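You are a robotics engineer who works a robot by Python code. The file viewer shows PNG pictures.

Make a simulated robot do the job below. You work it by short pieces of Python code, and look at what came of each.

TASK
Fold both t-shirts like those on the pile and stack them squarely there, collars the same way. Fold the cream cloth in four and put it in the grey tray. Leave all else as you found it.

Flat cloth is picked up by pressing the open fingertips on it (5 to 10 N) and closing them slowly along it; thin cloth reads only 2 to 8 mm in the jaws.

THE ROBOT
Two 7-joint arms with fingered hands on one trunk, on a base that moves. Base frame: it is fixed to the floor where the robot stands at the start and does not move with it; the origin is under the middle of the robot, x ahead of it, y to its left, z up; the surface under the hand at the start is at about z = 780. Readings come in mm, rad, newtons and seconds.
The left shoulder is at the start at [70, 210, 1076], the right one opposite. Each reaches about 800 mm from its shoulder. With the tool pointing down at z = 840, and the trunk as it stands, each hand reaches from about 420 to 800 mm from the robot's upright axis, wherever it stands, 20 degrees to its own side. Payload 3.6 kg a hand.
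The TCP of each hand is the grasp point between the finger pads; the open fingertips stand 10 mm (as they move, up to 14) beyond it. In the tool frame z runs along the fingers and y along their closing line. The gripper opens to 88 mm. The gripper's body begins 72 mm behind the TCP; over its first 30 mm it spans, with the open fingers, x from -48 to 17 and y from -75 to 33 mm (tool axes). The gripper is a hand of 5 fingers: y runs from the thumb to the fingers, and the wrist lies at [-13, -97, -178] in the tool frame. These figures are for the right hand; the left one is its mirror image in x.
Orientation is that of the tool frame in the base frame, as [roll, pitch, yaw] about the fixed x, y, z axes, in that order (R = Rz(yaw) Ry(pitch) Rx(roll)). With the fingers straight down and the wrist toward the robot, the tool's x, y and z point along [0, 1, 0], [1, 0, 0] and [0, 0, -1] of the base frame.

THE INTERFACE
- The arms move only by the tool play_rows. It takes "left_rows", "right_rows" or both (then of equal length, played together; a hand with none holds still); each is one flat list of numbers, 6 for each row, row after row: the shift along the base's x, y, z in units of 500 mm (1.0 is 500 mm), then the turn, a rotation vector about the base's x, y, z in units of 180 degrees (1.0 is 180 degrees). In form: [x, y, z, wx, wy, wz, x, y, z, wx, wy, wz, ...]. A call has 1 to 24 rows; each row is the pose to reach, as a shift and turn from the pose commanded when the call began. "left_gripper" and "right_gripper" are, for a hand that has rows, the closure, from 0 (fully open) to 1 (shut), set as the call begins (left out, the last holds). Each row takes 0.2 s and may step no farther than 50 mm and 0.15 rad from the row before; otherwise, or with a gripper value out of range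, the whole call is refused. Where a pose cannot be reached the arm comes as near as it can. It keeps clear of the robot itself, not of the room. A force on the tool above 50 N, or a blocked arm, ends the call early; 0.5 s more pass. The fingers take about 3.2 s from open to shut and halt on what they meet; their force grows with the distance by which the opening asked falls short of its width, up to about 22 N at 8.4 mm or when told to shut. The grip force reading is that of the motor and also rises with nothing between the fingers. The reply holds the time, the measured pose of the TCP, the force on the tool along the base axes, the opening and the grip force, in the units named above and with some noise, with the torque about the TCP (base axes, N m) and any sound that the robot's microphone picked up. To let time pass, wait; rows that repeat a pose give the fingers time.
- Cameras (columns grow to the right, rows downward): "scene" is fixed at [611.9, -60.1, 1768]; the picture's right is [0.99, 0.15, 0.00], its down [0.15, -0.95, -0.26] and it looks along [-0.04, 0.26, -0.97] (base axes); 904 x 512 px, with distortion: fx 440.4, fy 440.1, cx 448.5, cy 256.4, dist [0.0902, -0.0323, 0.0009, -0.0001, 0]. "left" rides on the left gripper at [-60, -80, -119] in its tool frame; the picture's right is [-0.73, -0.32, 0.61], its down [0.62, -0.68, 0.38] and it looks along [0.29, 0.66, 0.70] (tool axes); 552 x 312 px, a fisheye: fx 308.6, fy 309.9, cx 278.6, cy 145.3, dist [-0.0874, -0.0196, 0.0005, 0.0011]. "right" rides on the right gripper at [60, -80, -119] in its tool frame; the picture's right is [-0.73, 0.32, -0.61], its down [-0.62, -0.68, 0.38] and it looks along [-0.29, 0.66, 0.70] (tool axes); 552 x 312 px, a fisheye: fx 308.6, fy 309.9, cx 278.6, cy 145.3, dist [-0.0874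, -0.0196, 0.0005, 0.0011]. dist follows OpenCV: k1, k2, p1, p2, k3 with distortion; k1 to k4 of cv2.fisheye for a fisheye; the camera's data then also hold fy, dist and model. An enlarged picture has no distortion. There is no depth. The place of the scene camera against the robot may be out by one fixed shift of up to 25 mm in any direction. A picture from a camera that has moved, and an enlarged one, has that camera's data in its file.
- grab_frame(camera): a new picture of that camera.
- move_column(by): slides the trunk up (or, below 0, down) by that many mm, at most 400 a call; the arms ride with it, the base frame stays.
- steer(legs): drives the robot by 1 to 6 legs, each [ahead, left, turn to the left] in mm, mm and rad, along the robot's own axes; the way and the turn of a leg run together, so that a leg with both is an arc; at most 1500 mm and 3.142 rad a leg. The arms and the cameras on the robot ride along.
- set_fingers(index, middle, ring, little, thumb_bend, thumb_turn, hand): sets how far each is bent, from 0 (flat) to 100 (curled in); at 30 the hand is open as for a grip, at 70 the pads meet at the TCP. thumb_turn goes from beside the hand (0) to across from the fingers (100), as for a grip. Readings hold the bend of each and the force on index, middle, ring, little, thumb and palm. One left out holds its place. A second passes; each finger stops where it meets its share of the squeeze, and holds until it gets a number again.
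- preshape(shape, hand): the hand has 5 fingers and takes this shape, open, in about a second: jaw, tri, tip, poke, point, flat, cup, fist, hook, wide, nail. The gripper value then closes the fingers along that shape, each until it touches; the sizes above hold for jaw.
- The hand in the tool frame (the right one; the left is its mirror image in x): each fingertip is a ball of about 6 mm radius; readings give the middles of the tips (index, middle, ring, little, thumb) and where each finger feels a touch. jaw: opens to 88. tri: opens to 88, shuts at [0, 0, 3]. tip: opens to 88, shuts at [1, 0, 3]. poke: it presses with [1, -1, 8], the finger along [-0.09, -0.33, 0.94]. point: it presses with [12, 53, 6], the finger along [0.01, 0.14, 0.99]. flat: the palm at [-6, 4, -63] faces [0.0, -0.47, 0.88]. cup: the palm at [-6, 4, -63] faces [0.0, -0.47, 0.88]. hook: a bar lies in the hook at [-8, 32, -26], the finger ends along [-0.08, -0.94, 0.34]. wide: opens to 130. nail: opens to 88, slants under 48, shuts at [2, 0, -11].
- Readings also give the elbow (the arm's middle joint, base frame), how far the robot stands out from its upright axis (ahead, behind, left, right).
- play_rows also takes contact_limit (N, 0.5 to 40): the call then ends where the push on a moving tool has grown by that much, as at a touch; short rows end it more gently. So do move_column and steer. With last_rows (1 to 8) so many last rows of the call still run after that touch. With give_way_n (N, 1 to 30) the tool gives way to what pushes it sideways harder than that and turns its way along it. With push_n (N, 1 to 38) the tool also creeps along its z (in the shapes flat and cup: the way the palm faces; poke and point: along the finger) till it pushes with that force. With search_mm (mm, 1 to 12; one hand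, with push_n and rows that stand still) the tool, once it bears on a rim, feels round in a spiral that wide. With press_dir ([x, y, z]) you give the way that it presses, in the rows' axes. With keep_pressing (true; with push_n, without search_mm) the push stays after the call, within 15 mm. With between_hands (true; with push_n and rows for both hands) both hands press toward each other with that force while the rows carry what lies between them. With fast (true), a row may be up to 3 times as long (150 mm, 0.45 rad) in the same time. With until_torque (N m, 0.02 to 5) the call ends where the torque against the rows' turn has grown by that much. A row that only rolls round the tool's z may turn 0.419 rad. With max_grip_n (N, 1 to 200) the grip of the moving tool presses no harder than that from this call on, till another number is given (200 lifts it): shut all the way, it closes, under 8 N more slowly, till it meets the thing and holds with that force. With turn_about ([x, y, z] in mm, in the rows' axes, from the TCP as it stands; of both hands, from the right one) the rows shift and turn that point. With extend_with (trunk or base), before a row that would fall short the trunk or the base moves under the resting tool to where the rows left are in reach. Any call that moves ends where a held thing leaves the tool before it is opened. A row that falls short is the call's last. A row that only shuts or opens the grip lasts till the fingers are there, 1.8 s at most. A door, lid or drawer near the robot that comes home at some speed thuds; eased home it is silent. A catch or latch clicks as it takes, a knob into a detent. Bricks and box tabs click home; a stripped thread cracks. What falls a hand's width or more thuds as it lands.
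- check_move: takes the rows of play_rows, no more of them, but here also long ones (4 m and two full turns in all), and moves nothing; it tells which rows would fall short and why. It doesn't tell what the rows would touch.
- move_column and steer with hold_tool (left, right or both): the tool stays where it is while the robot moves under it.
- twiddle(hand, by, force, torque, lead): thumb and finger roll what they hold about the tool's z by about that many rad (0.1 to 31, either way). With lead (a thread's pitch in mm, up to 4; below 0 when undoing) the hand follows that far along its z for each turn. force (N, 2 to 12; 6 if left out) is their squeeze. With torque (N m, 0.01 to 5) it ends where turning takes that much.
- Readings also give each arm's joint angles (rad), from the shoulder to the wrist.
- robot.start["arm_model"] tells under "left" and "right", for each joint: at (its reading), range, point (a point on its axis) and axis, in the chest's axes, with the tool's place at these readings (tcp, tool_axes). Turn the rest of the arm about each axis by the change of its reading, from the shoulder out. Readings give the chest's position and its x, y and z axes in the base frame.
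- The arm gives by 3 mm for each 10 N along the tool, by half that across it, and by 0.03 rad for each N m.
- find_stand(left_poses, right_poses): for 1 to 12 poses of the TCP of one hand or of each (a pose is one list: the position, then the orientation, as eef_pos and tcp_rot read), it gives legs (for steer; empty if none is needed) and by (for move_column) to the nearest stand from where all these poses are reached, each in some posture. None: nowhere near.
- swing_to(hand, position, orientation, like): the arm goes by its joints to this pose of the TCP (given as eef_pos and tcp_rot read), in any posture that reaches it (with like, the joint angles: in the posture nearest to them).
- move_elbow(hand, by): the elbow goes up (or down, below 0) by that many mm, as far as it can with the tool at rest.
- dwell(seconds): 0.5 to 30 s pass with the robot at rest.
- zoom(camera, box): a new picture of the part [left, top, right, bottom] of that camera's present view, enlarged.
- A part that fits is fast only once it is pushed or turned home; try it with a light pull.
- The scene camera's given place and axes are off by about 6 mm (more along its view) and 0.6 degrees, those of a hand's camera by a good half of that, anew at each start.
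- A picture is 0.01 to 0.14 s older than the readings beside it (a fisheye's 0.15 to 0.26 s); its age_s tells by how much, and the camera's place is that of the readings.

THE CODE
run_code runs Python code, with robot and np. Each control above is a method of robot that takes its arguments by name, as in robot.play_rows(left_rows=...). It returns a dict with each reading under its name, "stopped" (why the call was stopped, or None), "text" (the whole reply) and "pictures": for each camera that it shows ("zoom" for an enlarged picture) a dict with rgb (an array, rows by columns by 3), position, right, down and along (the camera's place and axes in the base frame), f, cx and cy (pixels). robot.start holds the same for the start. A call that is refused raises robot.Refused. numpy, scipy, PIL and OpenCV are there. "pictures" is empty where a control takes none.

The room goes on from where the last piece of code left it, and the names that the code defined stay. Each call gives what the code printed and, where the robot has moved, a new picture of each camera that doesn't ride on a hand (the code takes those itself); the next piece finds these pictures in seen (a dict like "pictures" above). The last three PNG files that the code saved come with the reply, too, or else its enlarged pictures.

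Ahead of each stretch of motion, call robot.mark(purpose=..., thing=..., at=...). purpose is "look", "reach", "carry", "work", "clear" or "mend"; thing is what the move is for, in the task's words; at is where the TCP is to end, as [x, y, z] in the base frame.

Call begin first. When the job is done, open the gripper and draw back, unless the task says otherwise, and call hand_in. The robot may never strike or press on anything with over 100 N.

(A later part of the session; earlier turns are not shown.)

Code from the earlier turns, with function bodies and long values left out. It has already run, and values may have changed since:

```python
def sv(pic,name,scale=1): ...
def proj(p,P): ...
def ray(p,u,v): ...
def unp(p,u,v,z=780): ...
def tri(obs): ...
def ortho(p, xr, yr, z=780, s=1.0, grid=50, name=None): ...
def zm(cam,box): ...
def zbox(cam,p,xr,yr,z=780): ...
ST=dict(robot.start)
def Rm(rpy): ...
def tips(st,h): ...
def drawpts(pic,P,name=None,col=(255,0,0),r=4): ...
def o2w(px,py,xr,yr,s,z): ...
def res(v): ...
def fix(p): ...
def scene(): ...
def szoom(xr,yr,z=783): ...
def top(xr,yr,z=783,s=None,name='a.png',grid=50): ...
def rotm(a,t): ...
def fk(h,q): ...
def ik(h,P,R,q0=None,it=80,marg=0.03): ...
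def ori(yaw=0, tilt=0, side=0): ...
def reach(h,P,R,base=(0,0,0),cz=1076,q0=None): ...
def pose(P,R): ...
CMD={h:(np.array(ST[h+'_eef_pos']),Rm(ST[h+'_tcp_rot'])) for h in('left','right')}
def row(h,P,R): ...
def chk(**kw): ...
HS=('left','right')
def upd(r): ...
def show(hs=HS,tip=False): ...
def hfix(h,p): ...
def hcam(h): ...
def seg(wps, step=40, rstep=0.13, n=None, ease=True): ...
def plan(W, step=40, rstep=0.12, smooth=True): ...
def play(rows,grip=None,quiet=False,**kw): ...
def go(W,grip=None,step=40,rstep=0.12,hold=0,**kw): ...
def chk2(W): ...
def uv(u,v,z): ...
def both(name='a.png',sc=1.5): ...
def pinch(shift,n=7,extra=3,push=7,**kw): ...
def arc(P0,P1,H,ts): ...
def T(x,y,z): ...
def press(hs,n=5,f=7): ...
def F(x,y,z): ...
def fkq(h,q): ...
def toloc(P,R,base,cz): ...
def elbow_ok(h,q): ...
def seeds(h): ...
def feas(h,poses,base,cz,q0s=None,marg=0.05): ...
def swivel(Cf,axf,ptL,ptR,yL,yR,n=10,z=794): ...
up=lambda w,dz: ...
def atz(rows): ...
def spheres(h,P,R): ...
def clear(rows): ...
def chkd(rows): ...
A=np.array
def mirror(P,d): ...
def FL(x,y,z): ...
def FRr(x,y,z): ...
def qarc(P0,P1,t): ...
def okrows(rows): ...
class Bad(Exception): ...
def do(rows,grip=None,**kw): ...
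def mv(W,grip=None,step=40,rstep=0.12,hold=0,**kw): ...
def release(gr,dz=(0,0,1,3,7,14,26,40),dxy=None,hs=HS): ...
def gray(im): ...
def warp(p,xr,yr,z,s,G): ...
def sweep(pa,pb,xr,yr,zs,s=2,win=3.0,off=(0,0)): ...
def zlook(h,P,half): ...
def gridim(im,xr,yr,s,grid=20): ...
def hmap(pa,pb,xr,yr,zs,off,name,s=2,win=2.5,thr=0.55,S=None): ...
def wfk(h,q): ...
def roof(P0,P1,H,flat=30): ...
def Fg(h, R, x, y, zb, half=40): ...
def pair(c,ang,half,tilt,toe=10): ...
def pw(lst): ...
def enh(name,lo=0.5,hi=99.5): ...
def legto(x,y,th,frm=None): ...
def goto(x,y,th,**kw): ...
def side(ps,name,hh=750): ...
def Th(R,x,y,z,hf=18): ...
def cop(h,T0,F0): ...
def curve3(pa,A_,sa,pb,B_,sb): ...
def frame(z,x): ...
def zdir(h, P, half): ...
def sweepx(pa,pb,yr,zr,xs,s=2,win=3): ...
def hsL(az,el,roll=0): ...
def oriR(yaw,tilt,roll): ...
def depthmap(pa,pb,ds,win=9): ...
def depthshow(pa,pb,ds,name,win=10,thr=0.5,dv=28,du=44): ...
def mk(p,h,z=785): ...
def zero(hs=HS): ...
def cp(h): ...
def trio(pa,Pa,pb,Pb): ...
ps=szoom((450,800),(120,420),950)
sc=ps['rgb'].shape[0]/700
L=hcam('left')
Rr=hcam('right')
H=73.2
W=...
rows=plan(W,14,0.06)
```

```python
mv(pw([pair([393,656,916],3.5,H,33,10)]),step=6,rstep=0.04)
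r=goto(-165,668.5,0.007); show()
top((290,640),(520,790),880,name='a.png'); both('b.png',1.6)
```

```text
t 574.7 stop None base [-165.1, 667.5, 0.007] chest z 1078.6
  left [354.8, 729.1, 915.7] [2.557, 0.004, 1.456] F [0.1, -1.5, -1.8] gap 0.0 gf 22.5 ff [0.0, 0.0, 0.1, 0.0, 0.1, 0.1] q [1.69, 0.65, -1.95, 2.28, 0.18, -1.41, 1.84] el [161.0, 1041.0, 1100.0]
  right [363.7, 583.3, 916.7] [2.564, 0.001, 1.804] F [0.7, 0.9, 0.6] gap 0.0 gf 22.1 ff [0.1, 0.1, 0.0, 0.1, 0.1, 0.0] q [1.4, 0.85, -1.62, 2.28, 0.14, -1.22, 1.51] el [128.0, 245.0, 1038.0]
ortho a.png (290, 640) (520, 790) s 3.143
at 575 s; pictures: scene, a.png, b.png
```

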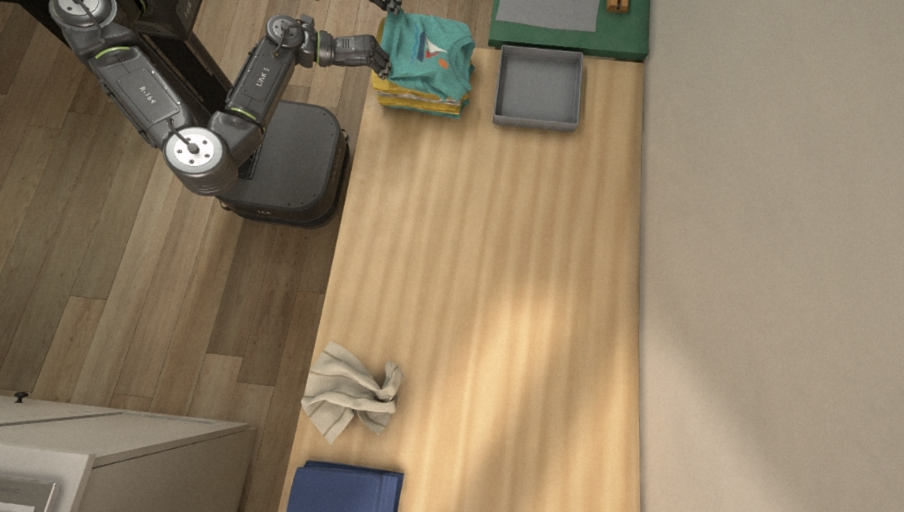

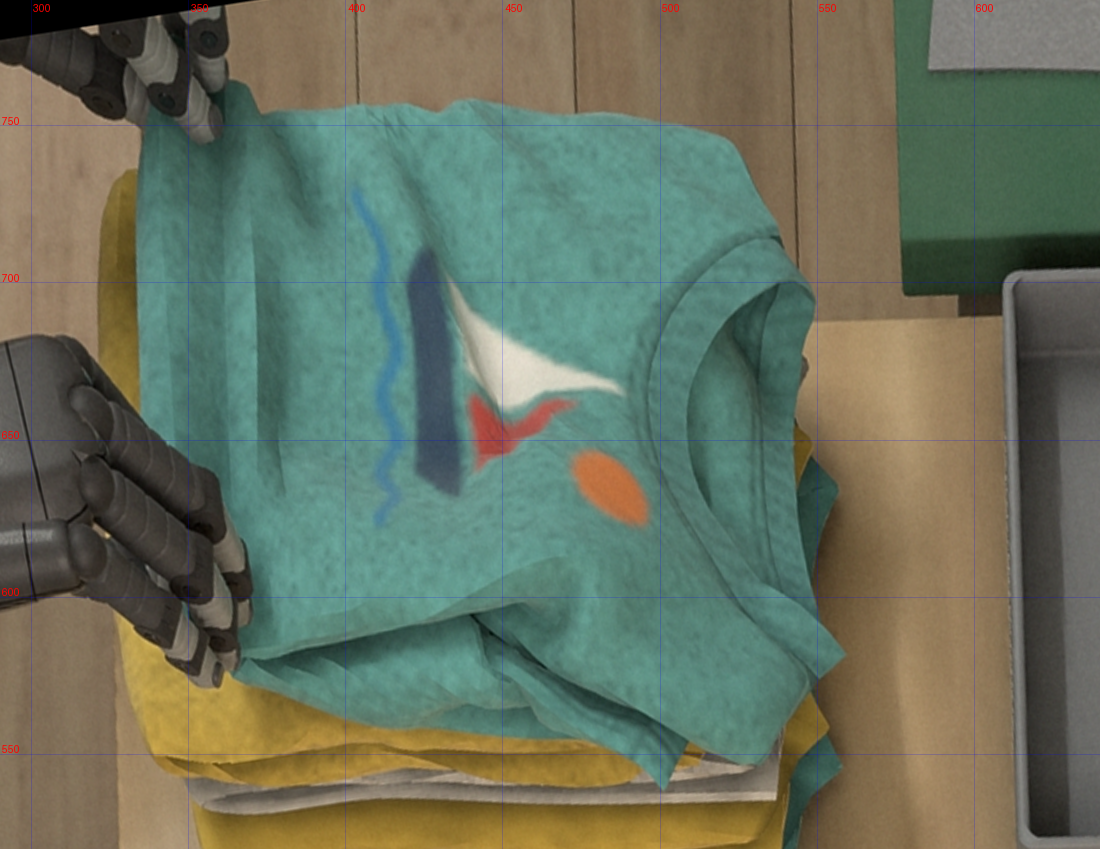

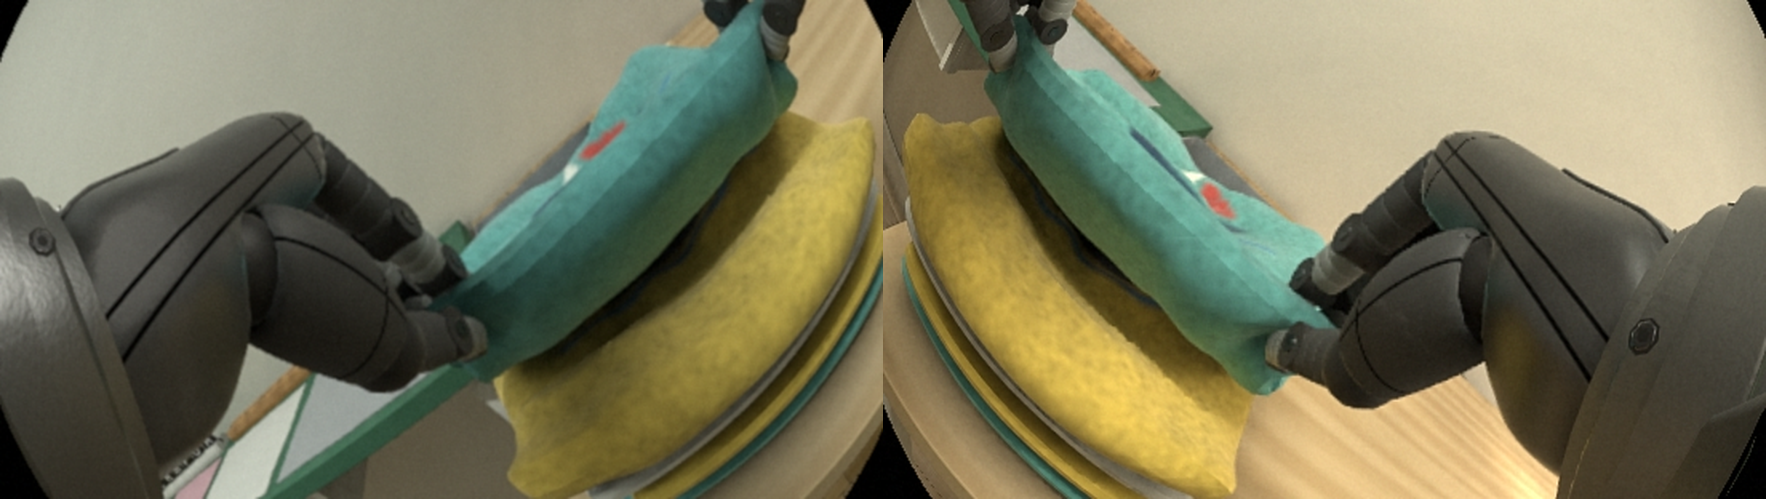

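```python
mv(pw([pair([353,654,902],2.5,H,33,10),pair([350,653,886],2,H,32,10)]),step=8,rstep=0.04); show()
top((290,640),(520,790),885,name='a.png'); both('b.png',1.6)
```

```text
t 576.4 stop None base [-164.8, 667.5, 0.007] chest z 1078.7
  left [347.7, 726.2, 885.8] [2.58, -0.003, 1.431] F [-0.1, -1.5, -1.0] gap 0.0 gf 22.2 ff [0.0, 0.1, 0.0, 0.0, 0.0, 0.0] q [1.63, 0.64, -1.98, 2.27, 0.11, -1.4, 1.84] el [163.0, 1039.0, 1082.0]
  right [353.2, 579.9, 886.2] [2.581, -0.002, 1.778] F [1.5, 0.7, 0.8] gap 0.0 gf 22.0 ff [0.1, 0.1, 0.0, 0.1, 0.0, 0.0] q [1.32, 0.84, -1.65, 2.29, 0.05, -1.26, 1.54] el [125.0, 246.0, 1020.0]
ortho a.png (290, 640) (520, 790) s 3.143
at 576 s; pictures: scene, a.png, b.png
```

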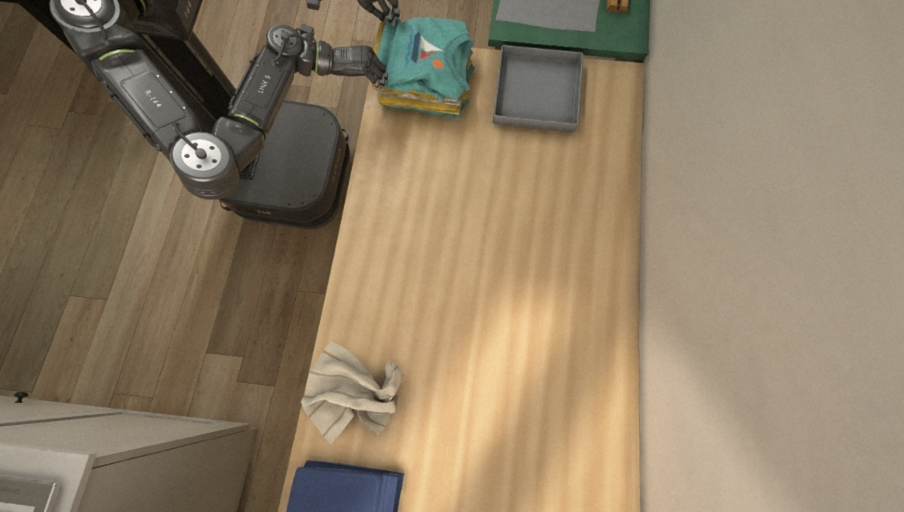

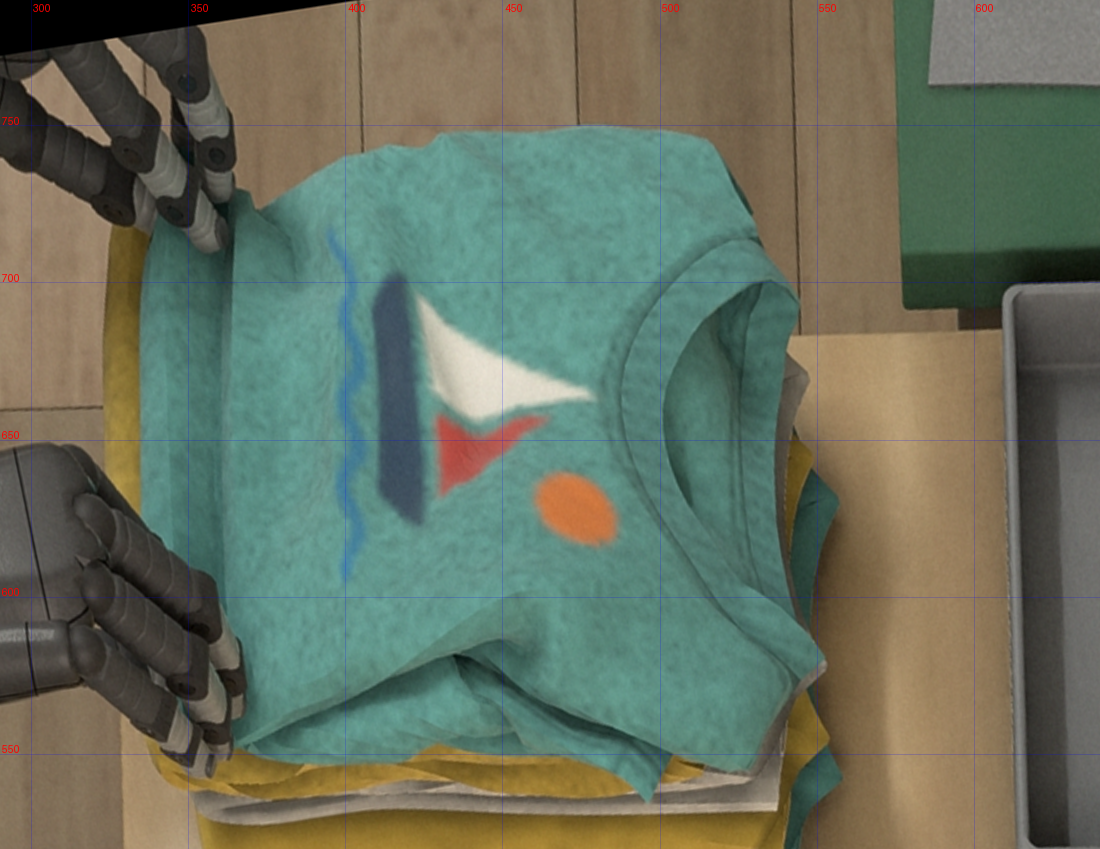

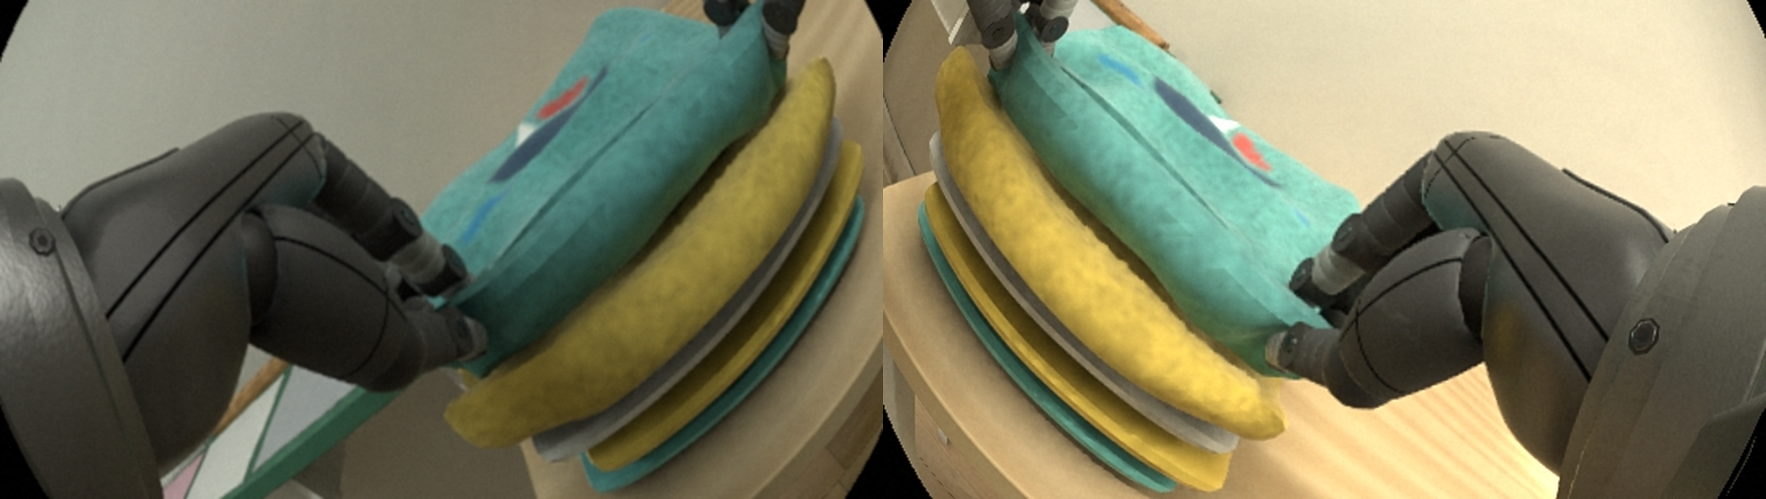

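```python
robot.mark(purpose='clear',thing='folded teal t-shirt',at=[300,653,960])
L=[pair([x,653,z],2,H+s,t,10) for x,z,t,s in ((350,888,32,0),(350,890,32,0),(350,893,31,0),(349,895,31,0),(347,897,30,0),(343,899,29,0),(337,901,28,1),(329,904,26,2),(320,909,23,3),(312,918,19,4),(306,935,14,6),(305,960,9,8))]
rows=pw(L); do(rows,{'left':0.6,'right':0.6}); show()
top((290,640),(520,790),885,name='a.png'); both('b.png',1.6)
```

```text
t 579.7 stop None base [-164.8, 667.5, 0.007] chest z 1078.5
  left [302.7, 733.8, 959.9] [2.988, 0.003, 1.432] F [-0.6, -0.7, -0.7] gap 36.0 gf 0.0 ff [0.0, 0.0, 0.0, 0.0, 0.1, 0.0] q [2.1, 0.65, -1.96, 2.28, 1.01, -1.21, 1.65] el [131.0, 1042.0, 1201.0]
  right [307.7, 571.8, 959.7] [2.986, 0.003, 1.785] F [0.3, -1.4, 0.7] gap 36.0 gf 0.1 ff [0.0, 0.0, 0.0, 0.0, 0.0, 0.0] q [1.82, 0.84, -1.68, 2.31, 0.96, -1.31, 1.38] el [128.0, 248.0, 1132.0]
ortho a.png (290, 640) (520, 790) s 3.143
at 580 s; pictures: scene, a.png, b.png
```

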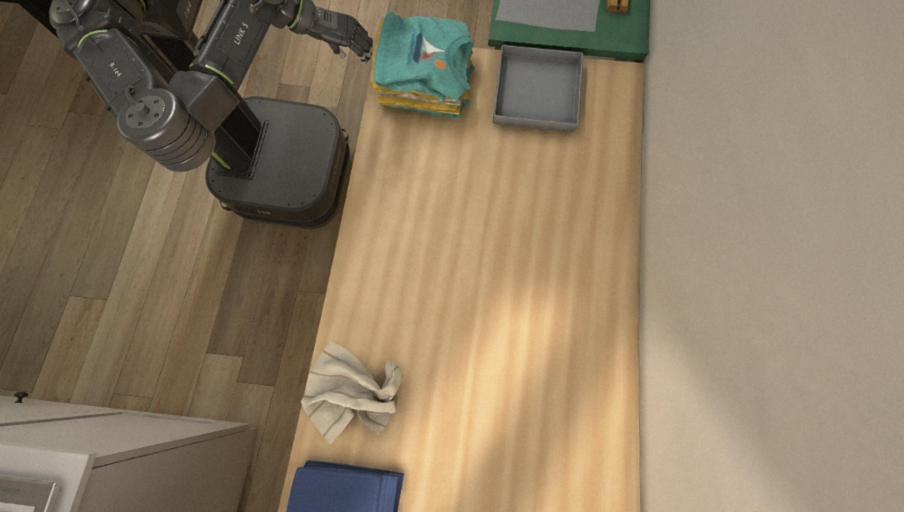

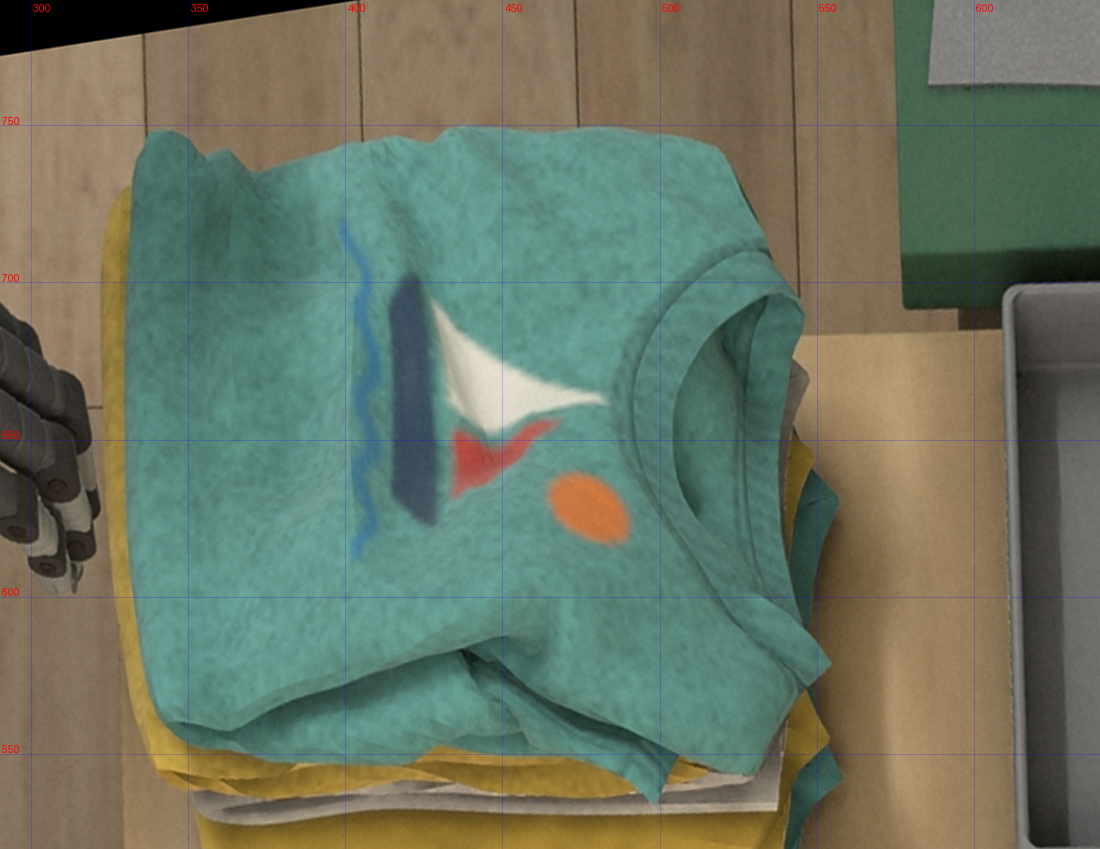

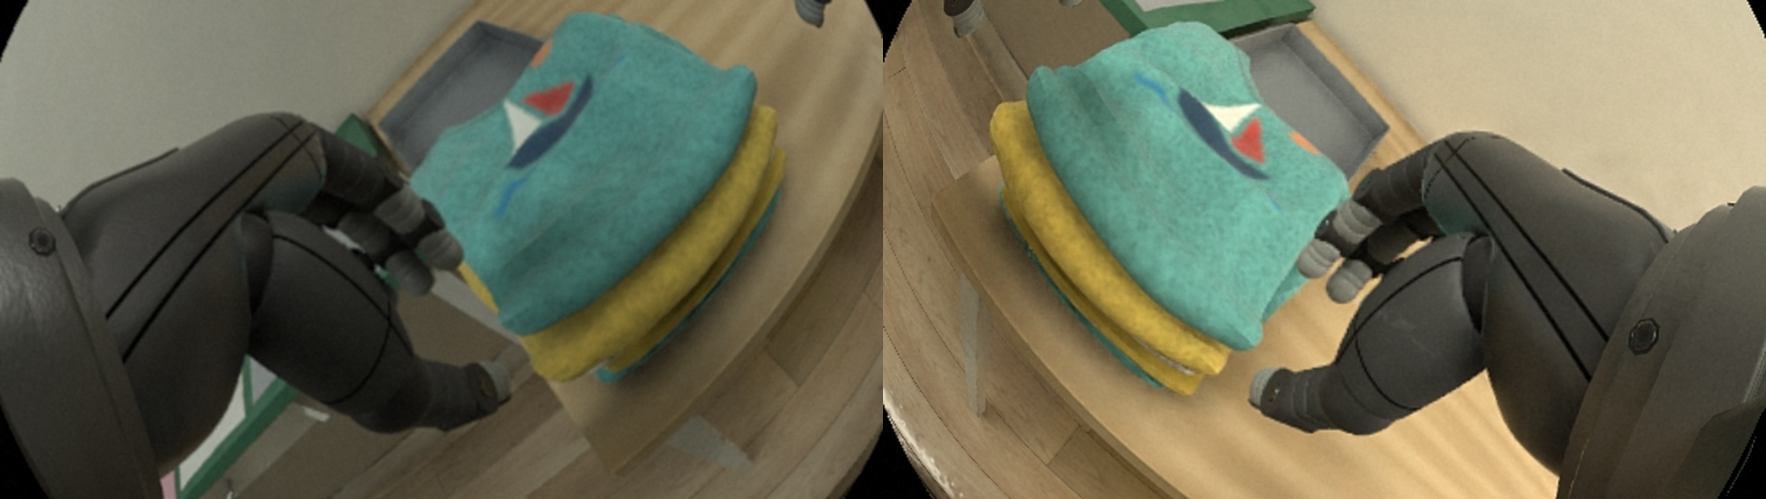

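```python
pl=zlook('left',[440,653,890],150); pr=zlook('right',[440,653,890],150)
side([pl,pr],'b.png',750)
ps=szoom((310,580),(540,770),880); side([ps],'a.png',750)
```

```text
at 580 s; pictures: b.png, a.png
```

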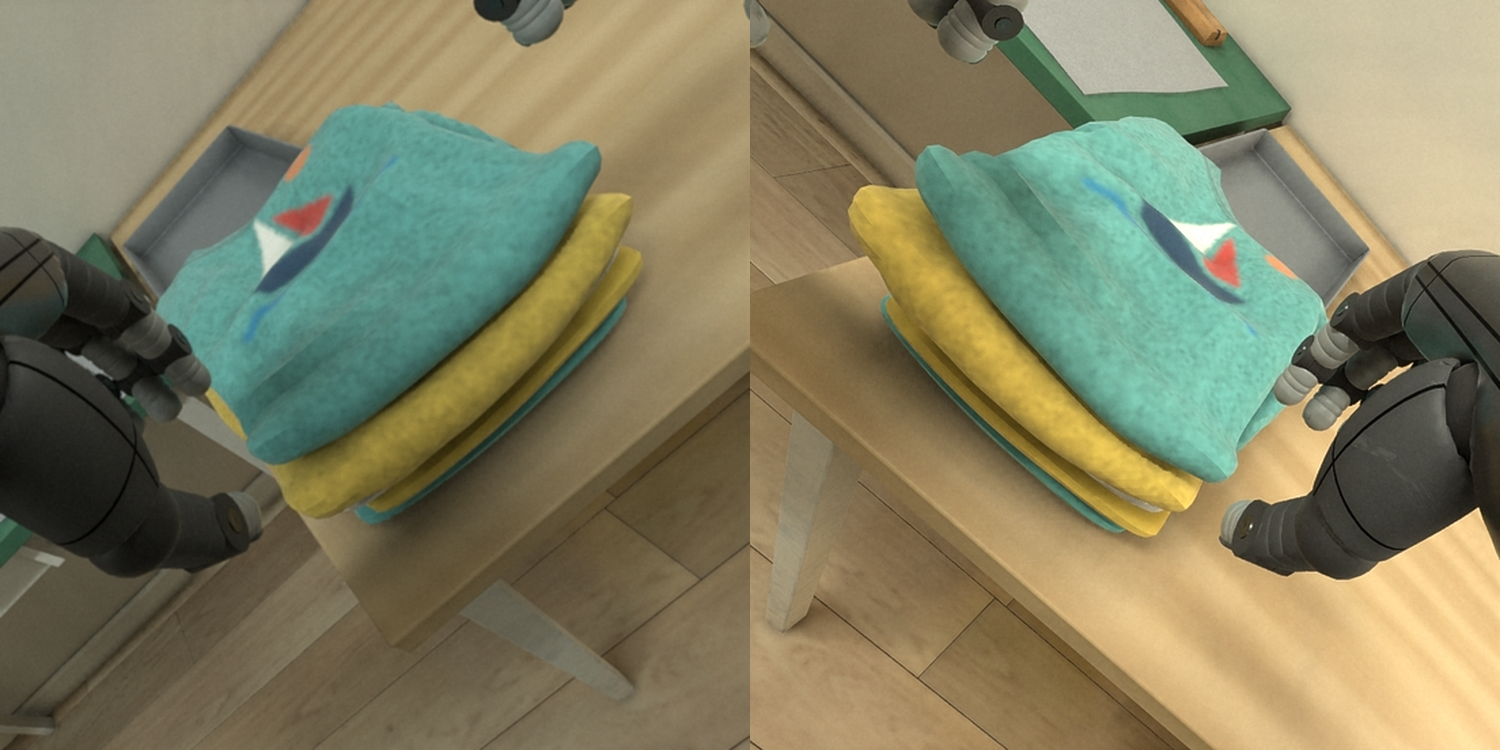

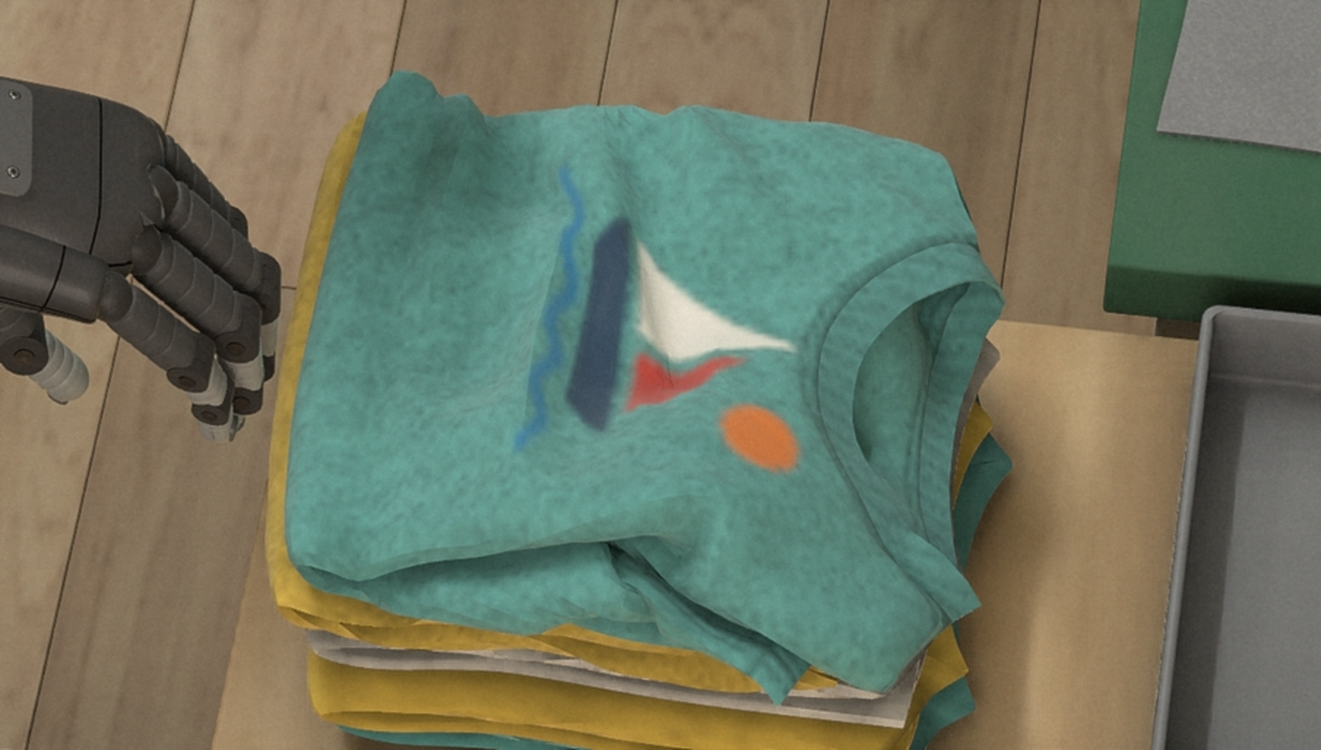

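```python
pl=zlook('left',[440,653,890],120); pr=zlook('right',[440,653,890],120)
zs=np.arange(850,935,1.0)
best=None
for ox in (-2,0,2):
    Z,Cc=sweep(pr,pl,(330,550),(560,750),zs,s=1,win=3,off=(ox,0)); print(ox,(Cc>0.6).mean())
Z,Cc=hmap(pr,pl,(320,560),(550,760),zs,(0,0),'a.png',s=2,win=3.5,thr=0.5)
```

```text
-2 0.358421052631579
0 0.6739712918660287
2 0.41279904306220094
at 580 s; pictures: a.png
```

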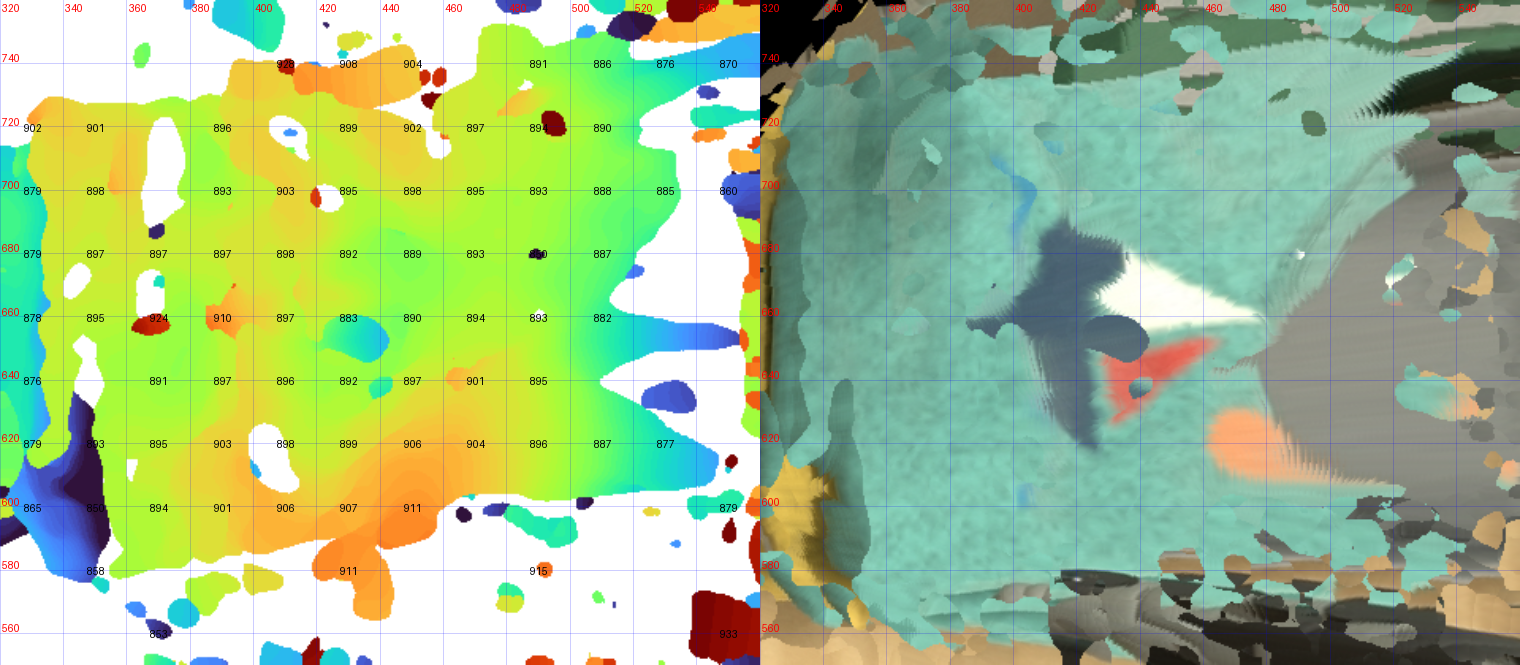

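```python
robot.mark(purpose='work',thing='stack of t-shirts, pat flat',at=[420,608,835])
for h in HS:
    r=upd(robot.preshape(shape='flat',hand=h))
for h in HS:
    R=CMD[h][1]; print(h,((tips(ST,h)-A(ST[h+'_eef_pos']))@R).round(1).tolist())
print(CMD)
both('b.png',1.6)
```

```text
left [[-9.7, 79.8, -20.2], [9.4, 83.5, -10.3], [28.1, 82.8, -20.0], [46.5, 64.4, -30.5], [-33.3, 48.8, -39.0]]
right [[8.7, 77.0, -15.9], [-8.0, 82.3, -9.4], [-27.3, 79.6, -17.5], [-45.1, 59.8, -26.3], [39.5, 43.9, -38.0]]
{'left': (array([302.6, 733.9, 960.1]), array([[ 0.138,  0.979,  0.151],
       [ 0.99 , -0.136, -0.024],
       [-0.003,  0.153, -0.988]])), 'right': (array([307.7, 571.8, 959.7]), array([[-0.213,  0.965,  0.153],
       [ 0.977,  0.21 ,  0.03 ],
       [-0.003,  0.156, -0.988]]))}
at 581 s; pictures: scene, b.png
```

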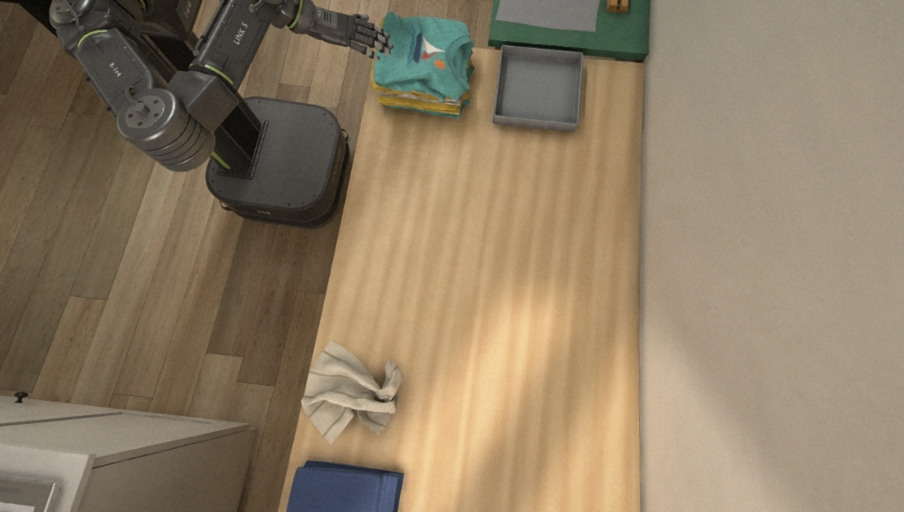

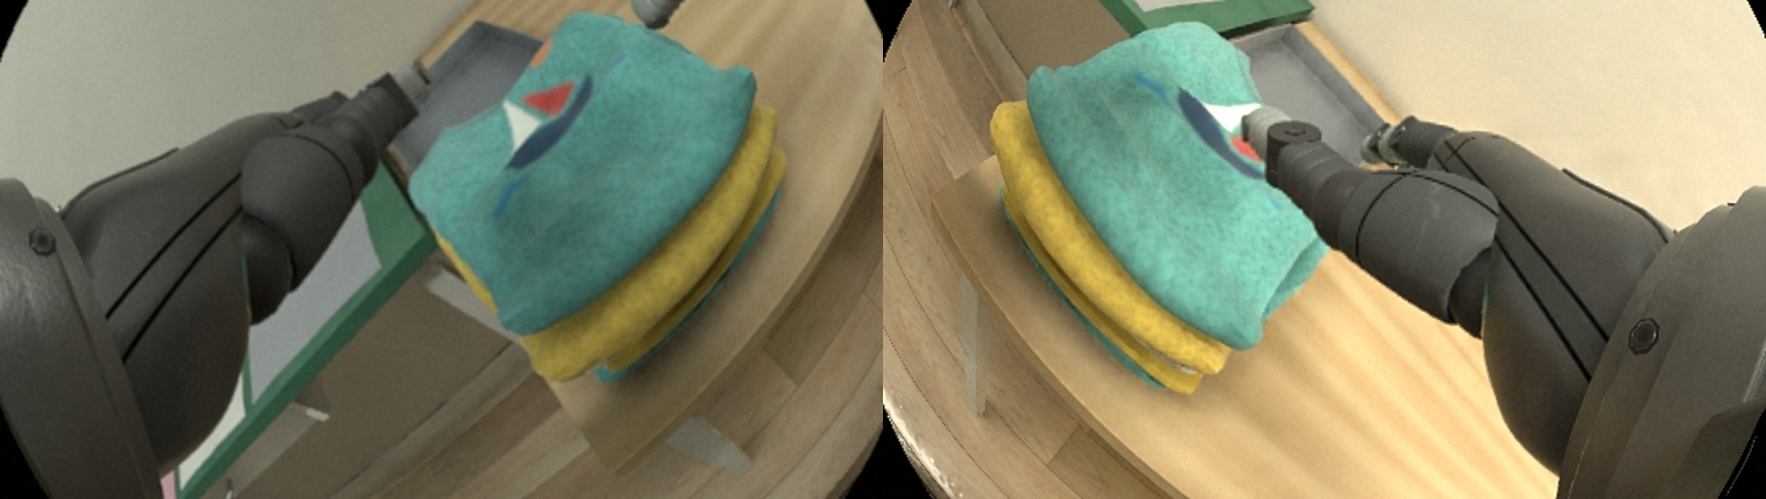

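```python
def Pm_(h,R,x,y,z): return (A([x,y,z],float)-R@A([-6 if h=='right' else 6,4,-63.]),R)
RL=ori(-13,32); RR=ori(15,32)
W={'left':[Pm_('left',ori(-10,22),350,730,985),Pm_('left',RL,390,726,945),Pm_('left',RL,394,725,915)],
   'right':[Pm_('right',ori(13,22),352,578,985),Pm_('right',RR,394,583,945),Pm_('right',RR,398,584,915)]}
rows=plan(W,22,0.09); chkd(rows)
do(rows); show(tip=True)
W={'left':[Pm_('left',RL,394,725,862)],'right':[Pm_('right',RR,398,584,862)]}
rows=plan(W,5,0.1); r=play(rows,contact_limit=6,quiet=True); show()
print([ (CMD[h][0]+CMD[h][1]@A([-6 if h=='right' else 6,4,-63.])).round(0) for h in HS])
side([szoom((250,580),(540,790),880)],'a.png',750)
```

```text
every row is in reach
rows 8 clear (np.float64(25.4), 4)
t 583.7 stop None base [-164.8, 667.5, 0.007] chest z 1081.9
  left [421.6, 712.7, 859.3] [2.585, 0.001, 1.348] F [-0.4, -0.9, -0.8] gap 80.6 gf 0.0 ff [0.0, 0.0, 0.0, 0.1, 0.1, 0.1] q [1.67, 0.54, -2.1, 1.95, 0.08, -1.07, 1.92] el [177.0, 1013.0, 1095.0]
    tips [[476.6, 690.3, 919.2], [488.1, 706.5, 915.6], [486.1, 727.0, 920.0], [468.5, 750.1, 916.9], [434.6, 675.7, 918.2]]
  right [425.5, 598.0, 859.1] [2.588, -0.003, 1.831] F [0.6, 0.4, 1.3] gap 0.0 gf 0.0 ff [0.0, 0.1, 0.0, 0.1, 0.1, 0.1] q [1.45, 0.71, -1.83, 1.96, 0.05, -1.0, 1.66] el [156.0, 279.0, 1045.0]
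    tips [[479.4, 622.6, 919.2], [493.2, 606.5, 920.1], [489.2, 586.0, 918.8], [473.6, 563.0, 917.6], [435.8, 636.3, 918.1]]
STOPPED stopped in row 11 (left hand): the force on the tool changed by as much as was asked; the commanded pose now lies on the row's line, as far along as the tool got
t 586.6 stop stopped in row 11 (left hand): the force on the tool changed by as much as was asked; the commanded pose now lies on the row's line, as far along as the tool got base [-164.8, 667.5, 0.007] chest z 1078.7
  left [421.5, 711.9, 815.6] [2.581, 0.0, 1.342] F [-1.1, -0.2, 3.1] gap 0.0 gf 0.1 ff [0.0, 0.0, 0.0, 0.0, 0.0, 0.0] q [1.57, 0.52, -2.12, 1.88, -0.03, -1.06, 1.98] el [181.0, 1007.0, 1064.0]
  right [424.9, 597.2, 815.4] [2.583, -0.004, 1.828] F [2.1, -0.5, 5.8] gap 0.0 gf 0.1 ff [0.1, 0.0, 0.1, 0.0, 0.0, 0.0] q [1.34, 0.69, -1.82, 1.9, -0.07, -0.97, 1.71] el [153.0, 283.0, 1013.0]
[array([394., 725., 871.]), array([397., 584., 871.])]
at 588 s; pictures: scene, a.png
```

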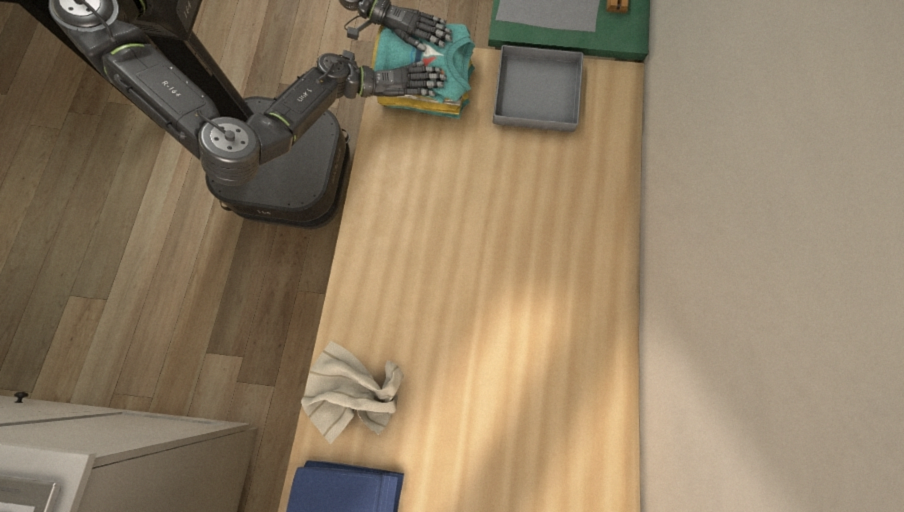

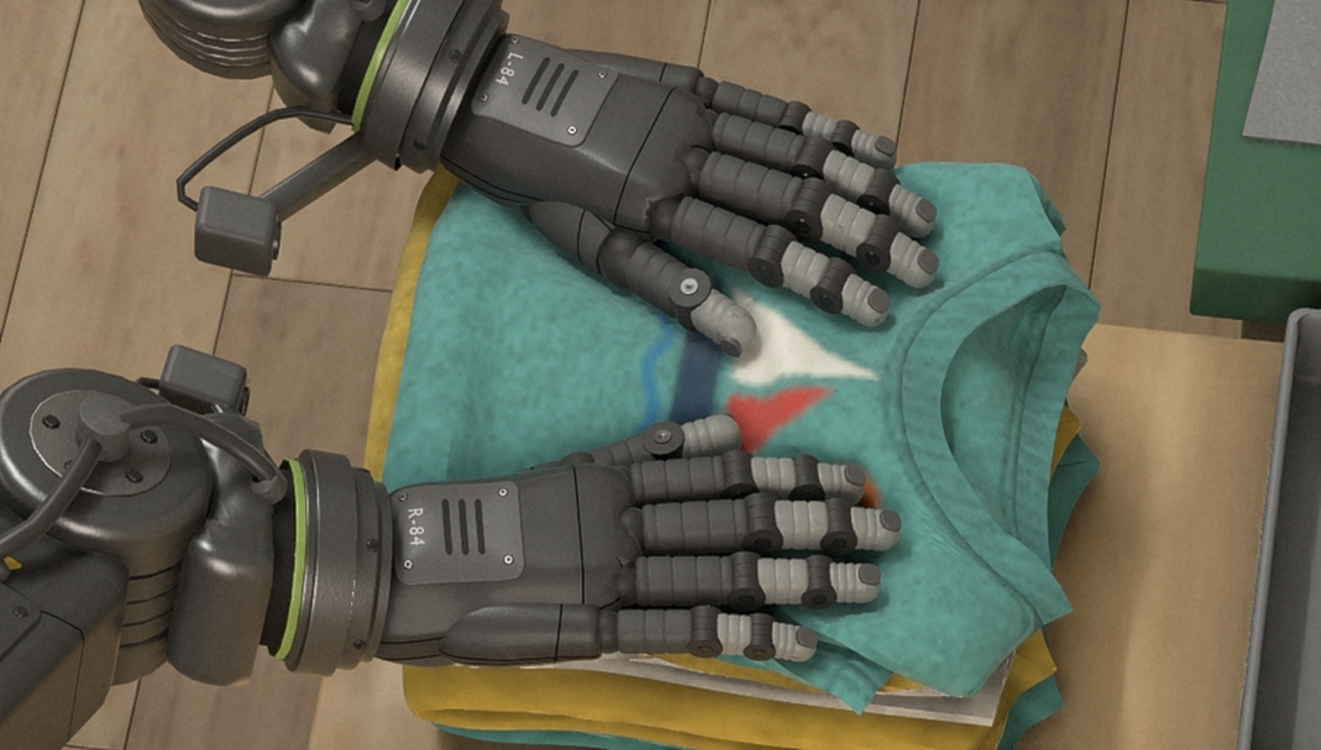

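```python
robot.mark(purpose='clear',thing='stack of t-shirts',at=[370,580,950])
W={'left':[Pm_('left',RL,394,725,910),Pm_('left',ori(-13,28),388,728,955),(A([365,735,960.]),ori(-12,14))],
   'right':[Pm_('right',RR,397,584,910),Pm_('right',ori(15,28),391,581,955),(A([368,574,960.]),ori(14,14))]}
mv(W,step=18,rstep=0.09); show()
ps=szoom((310,580),(540,770),880); side([ps],'b.png',750)
pl=zlook('left',[440,653,890],130); pr=zlook('right',[440,653,890],130)
Z,Cc=hmap(pr,pl,(320,560),(550,760),zs,(0,0),'a.png',s=2,win=3.5,thr=0.5)
both('c.png',1.6)
```

```text
t 590.8 stop None base [-164.8, 667.5, 0.007] chest z 1078.8
  left [364.8, 735.5, 958.9] [2.894, 0.002, 1.357] F [0.3, -0.5, -0.8] gap 0.0 gf 0.1 ff [0.0, 0.0, 0.0, 0.0, 0.0, 0.1] q [2.09, 0.64, -2.05, 2.12, 0.88, -1.01, 1.56] el [135.0, 1040.0, 1196.0]
  right [368.5, 573.9, 958.1] [2.895, -0.002, 1.823] F [0.3, -0.3, 0.6] gap 0.0 gf 0.0 ff [0.0, 0.0, 0.0, 0.0, 0.1, 0.0] q [1.82, 0.81, -1.75, 2.14, 0.86, -1.12, 1.31] el [134.0, 254.0, 1130.0]
at 591 s; pictures: scene, b.png, a.png, c.png
```

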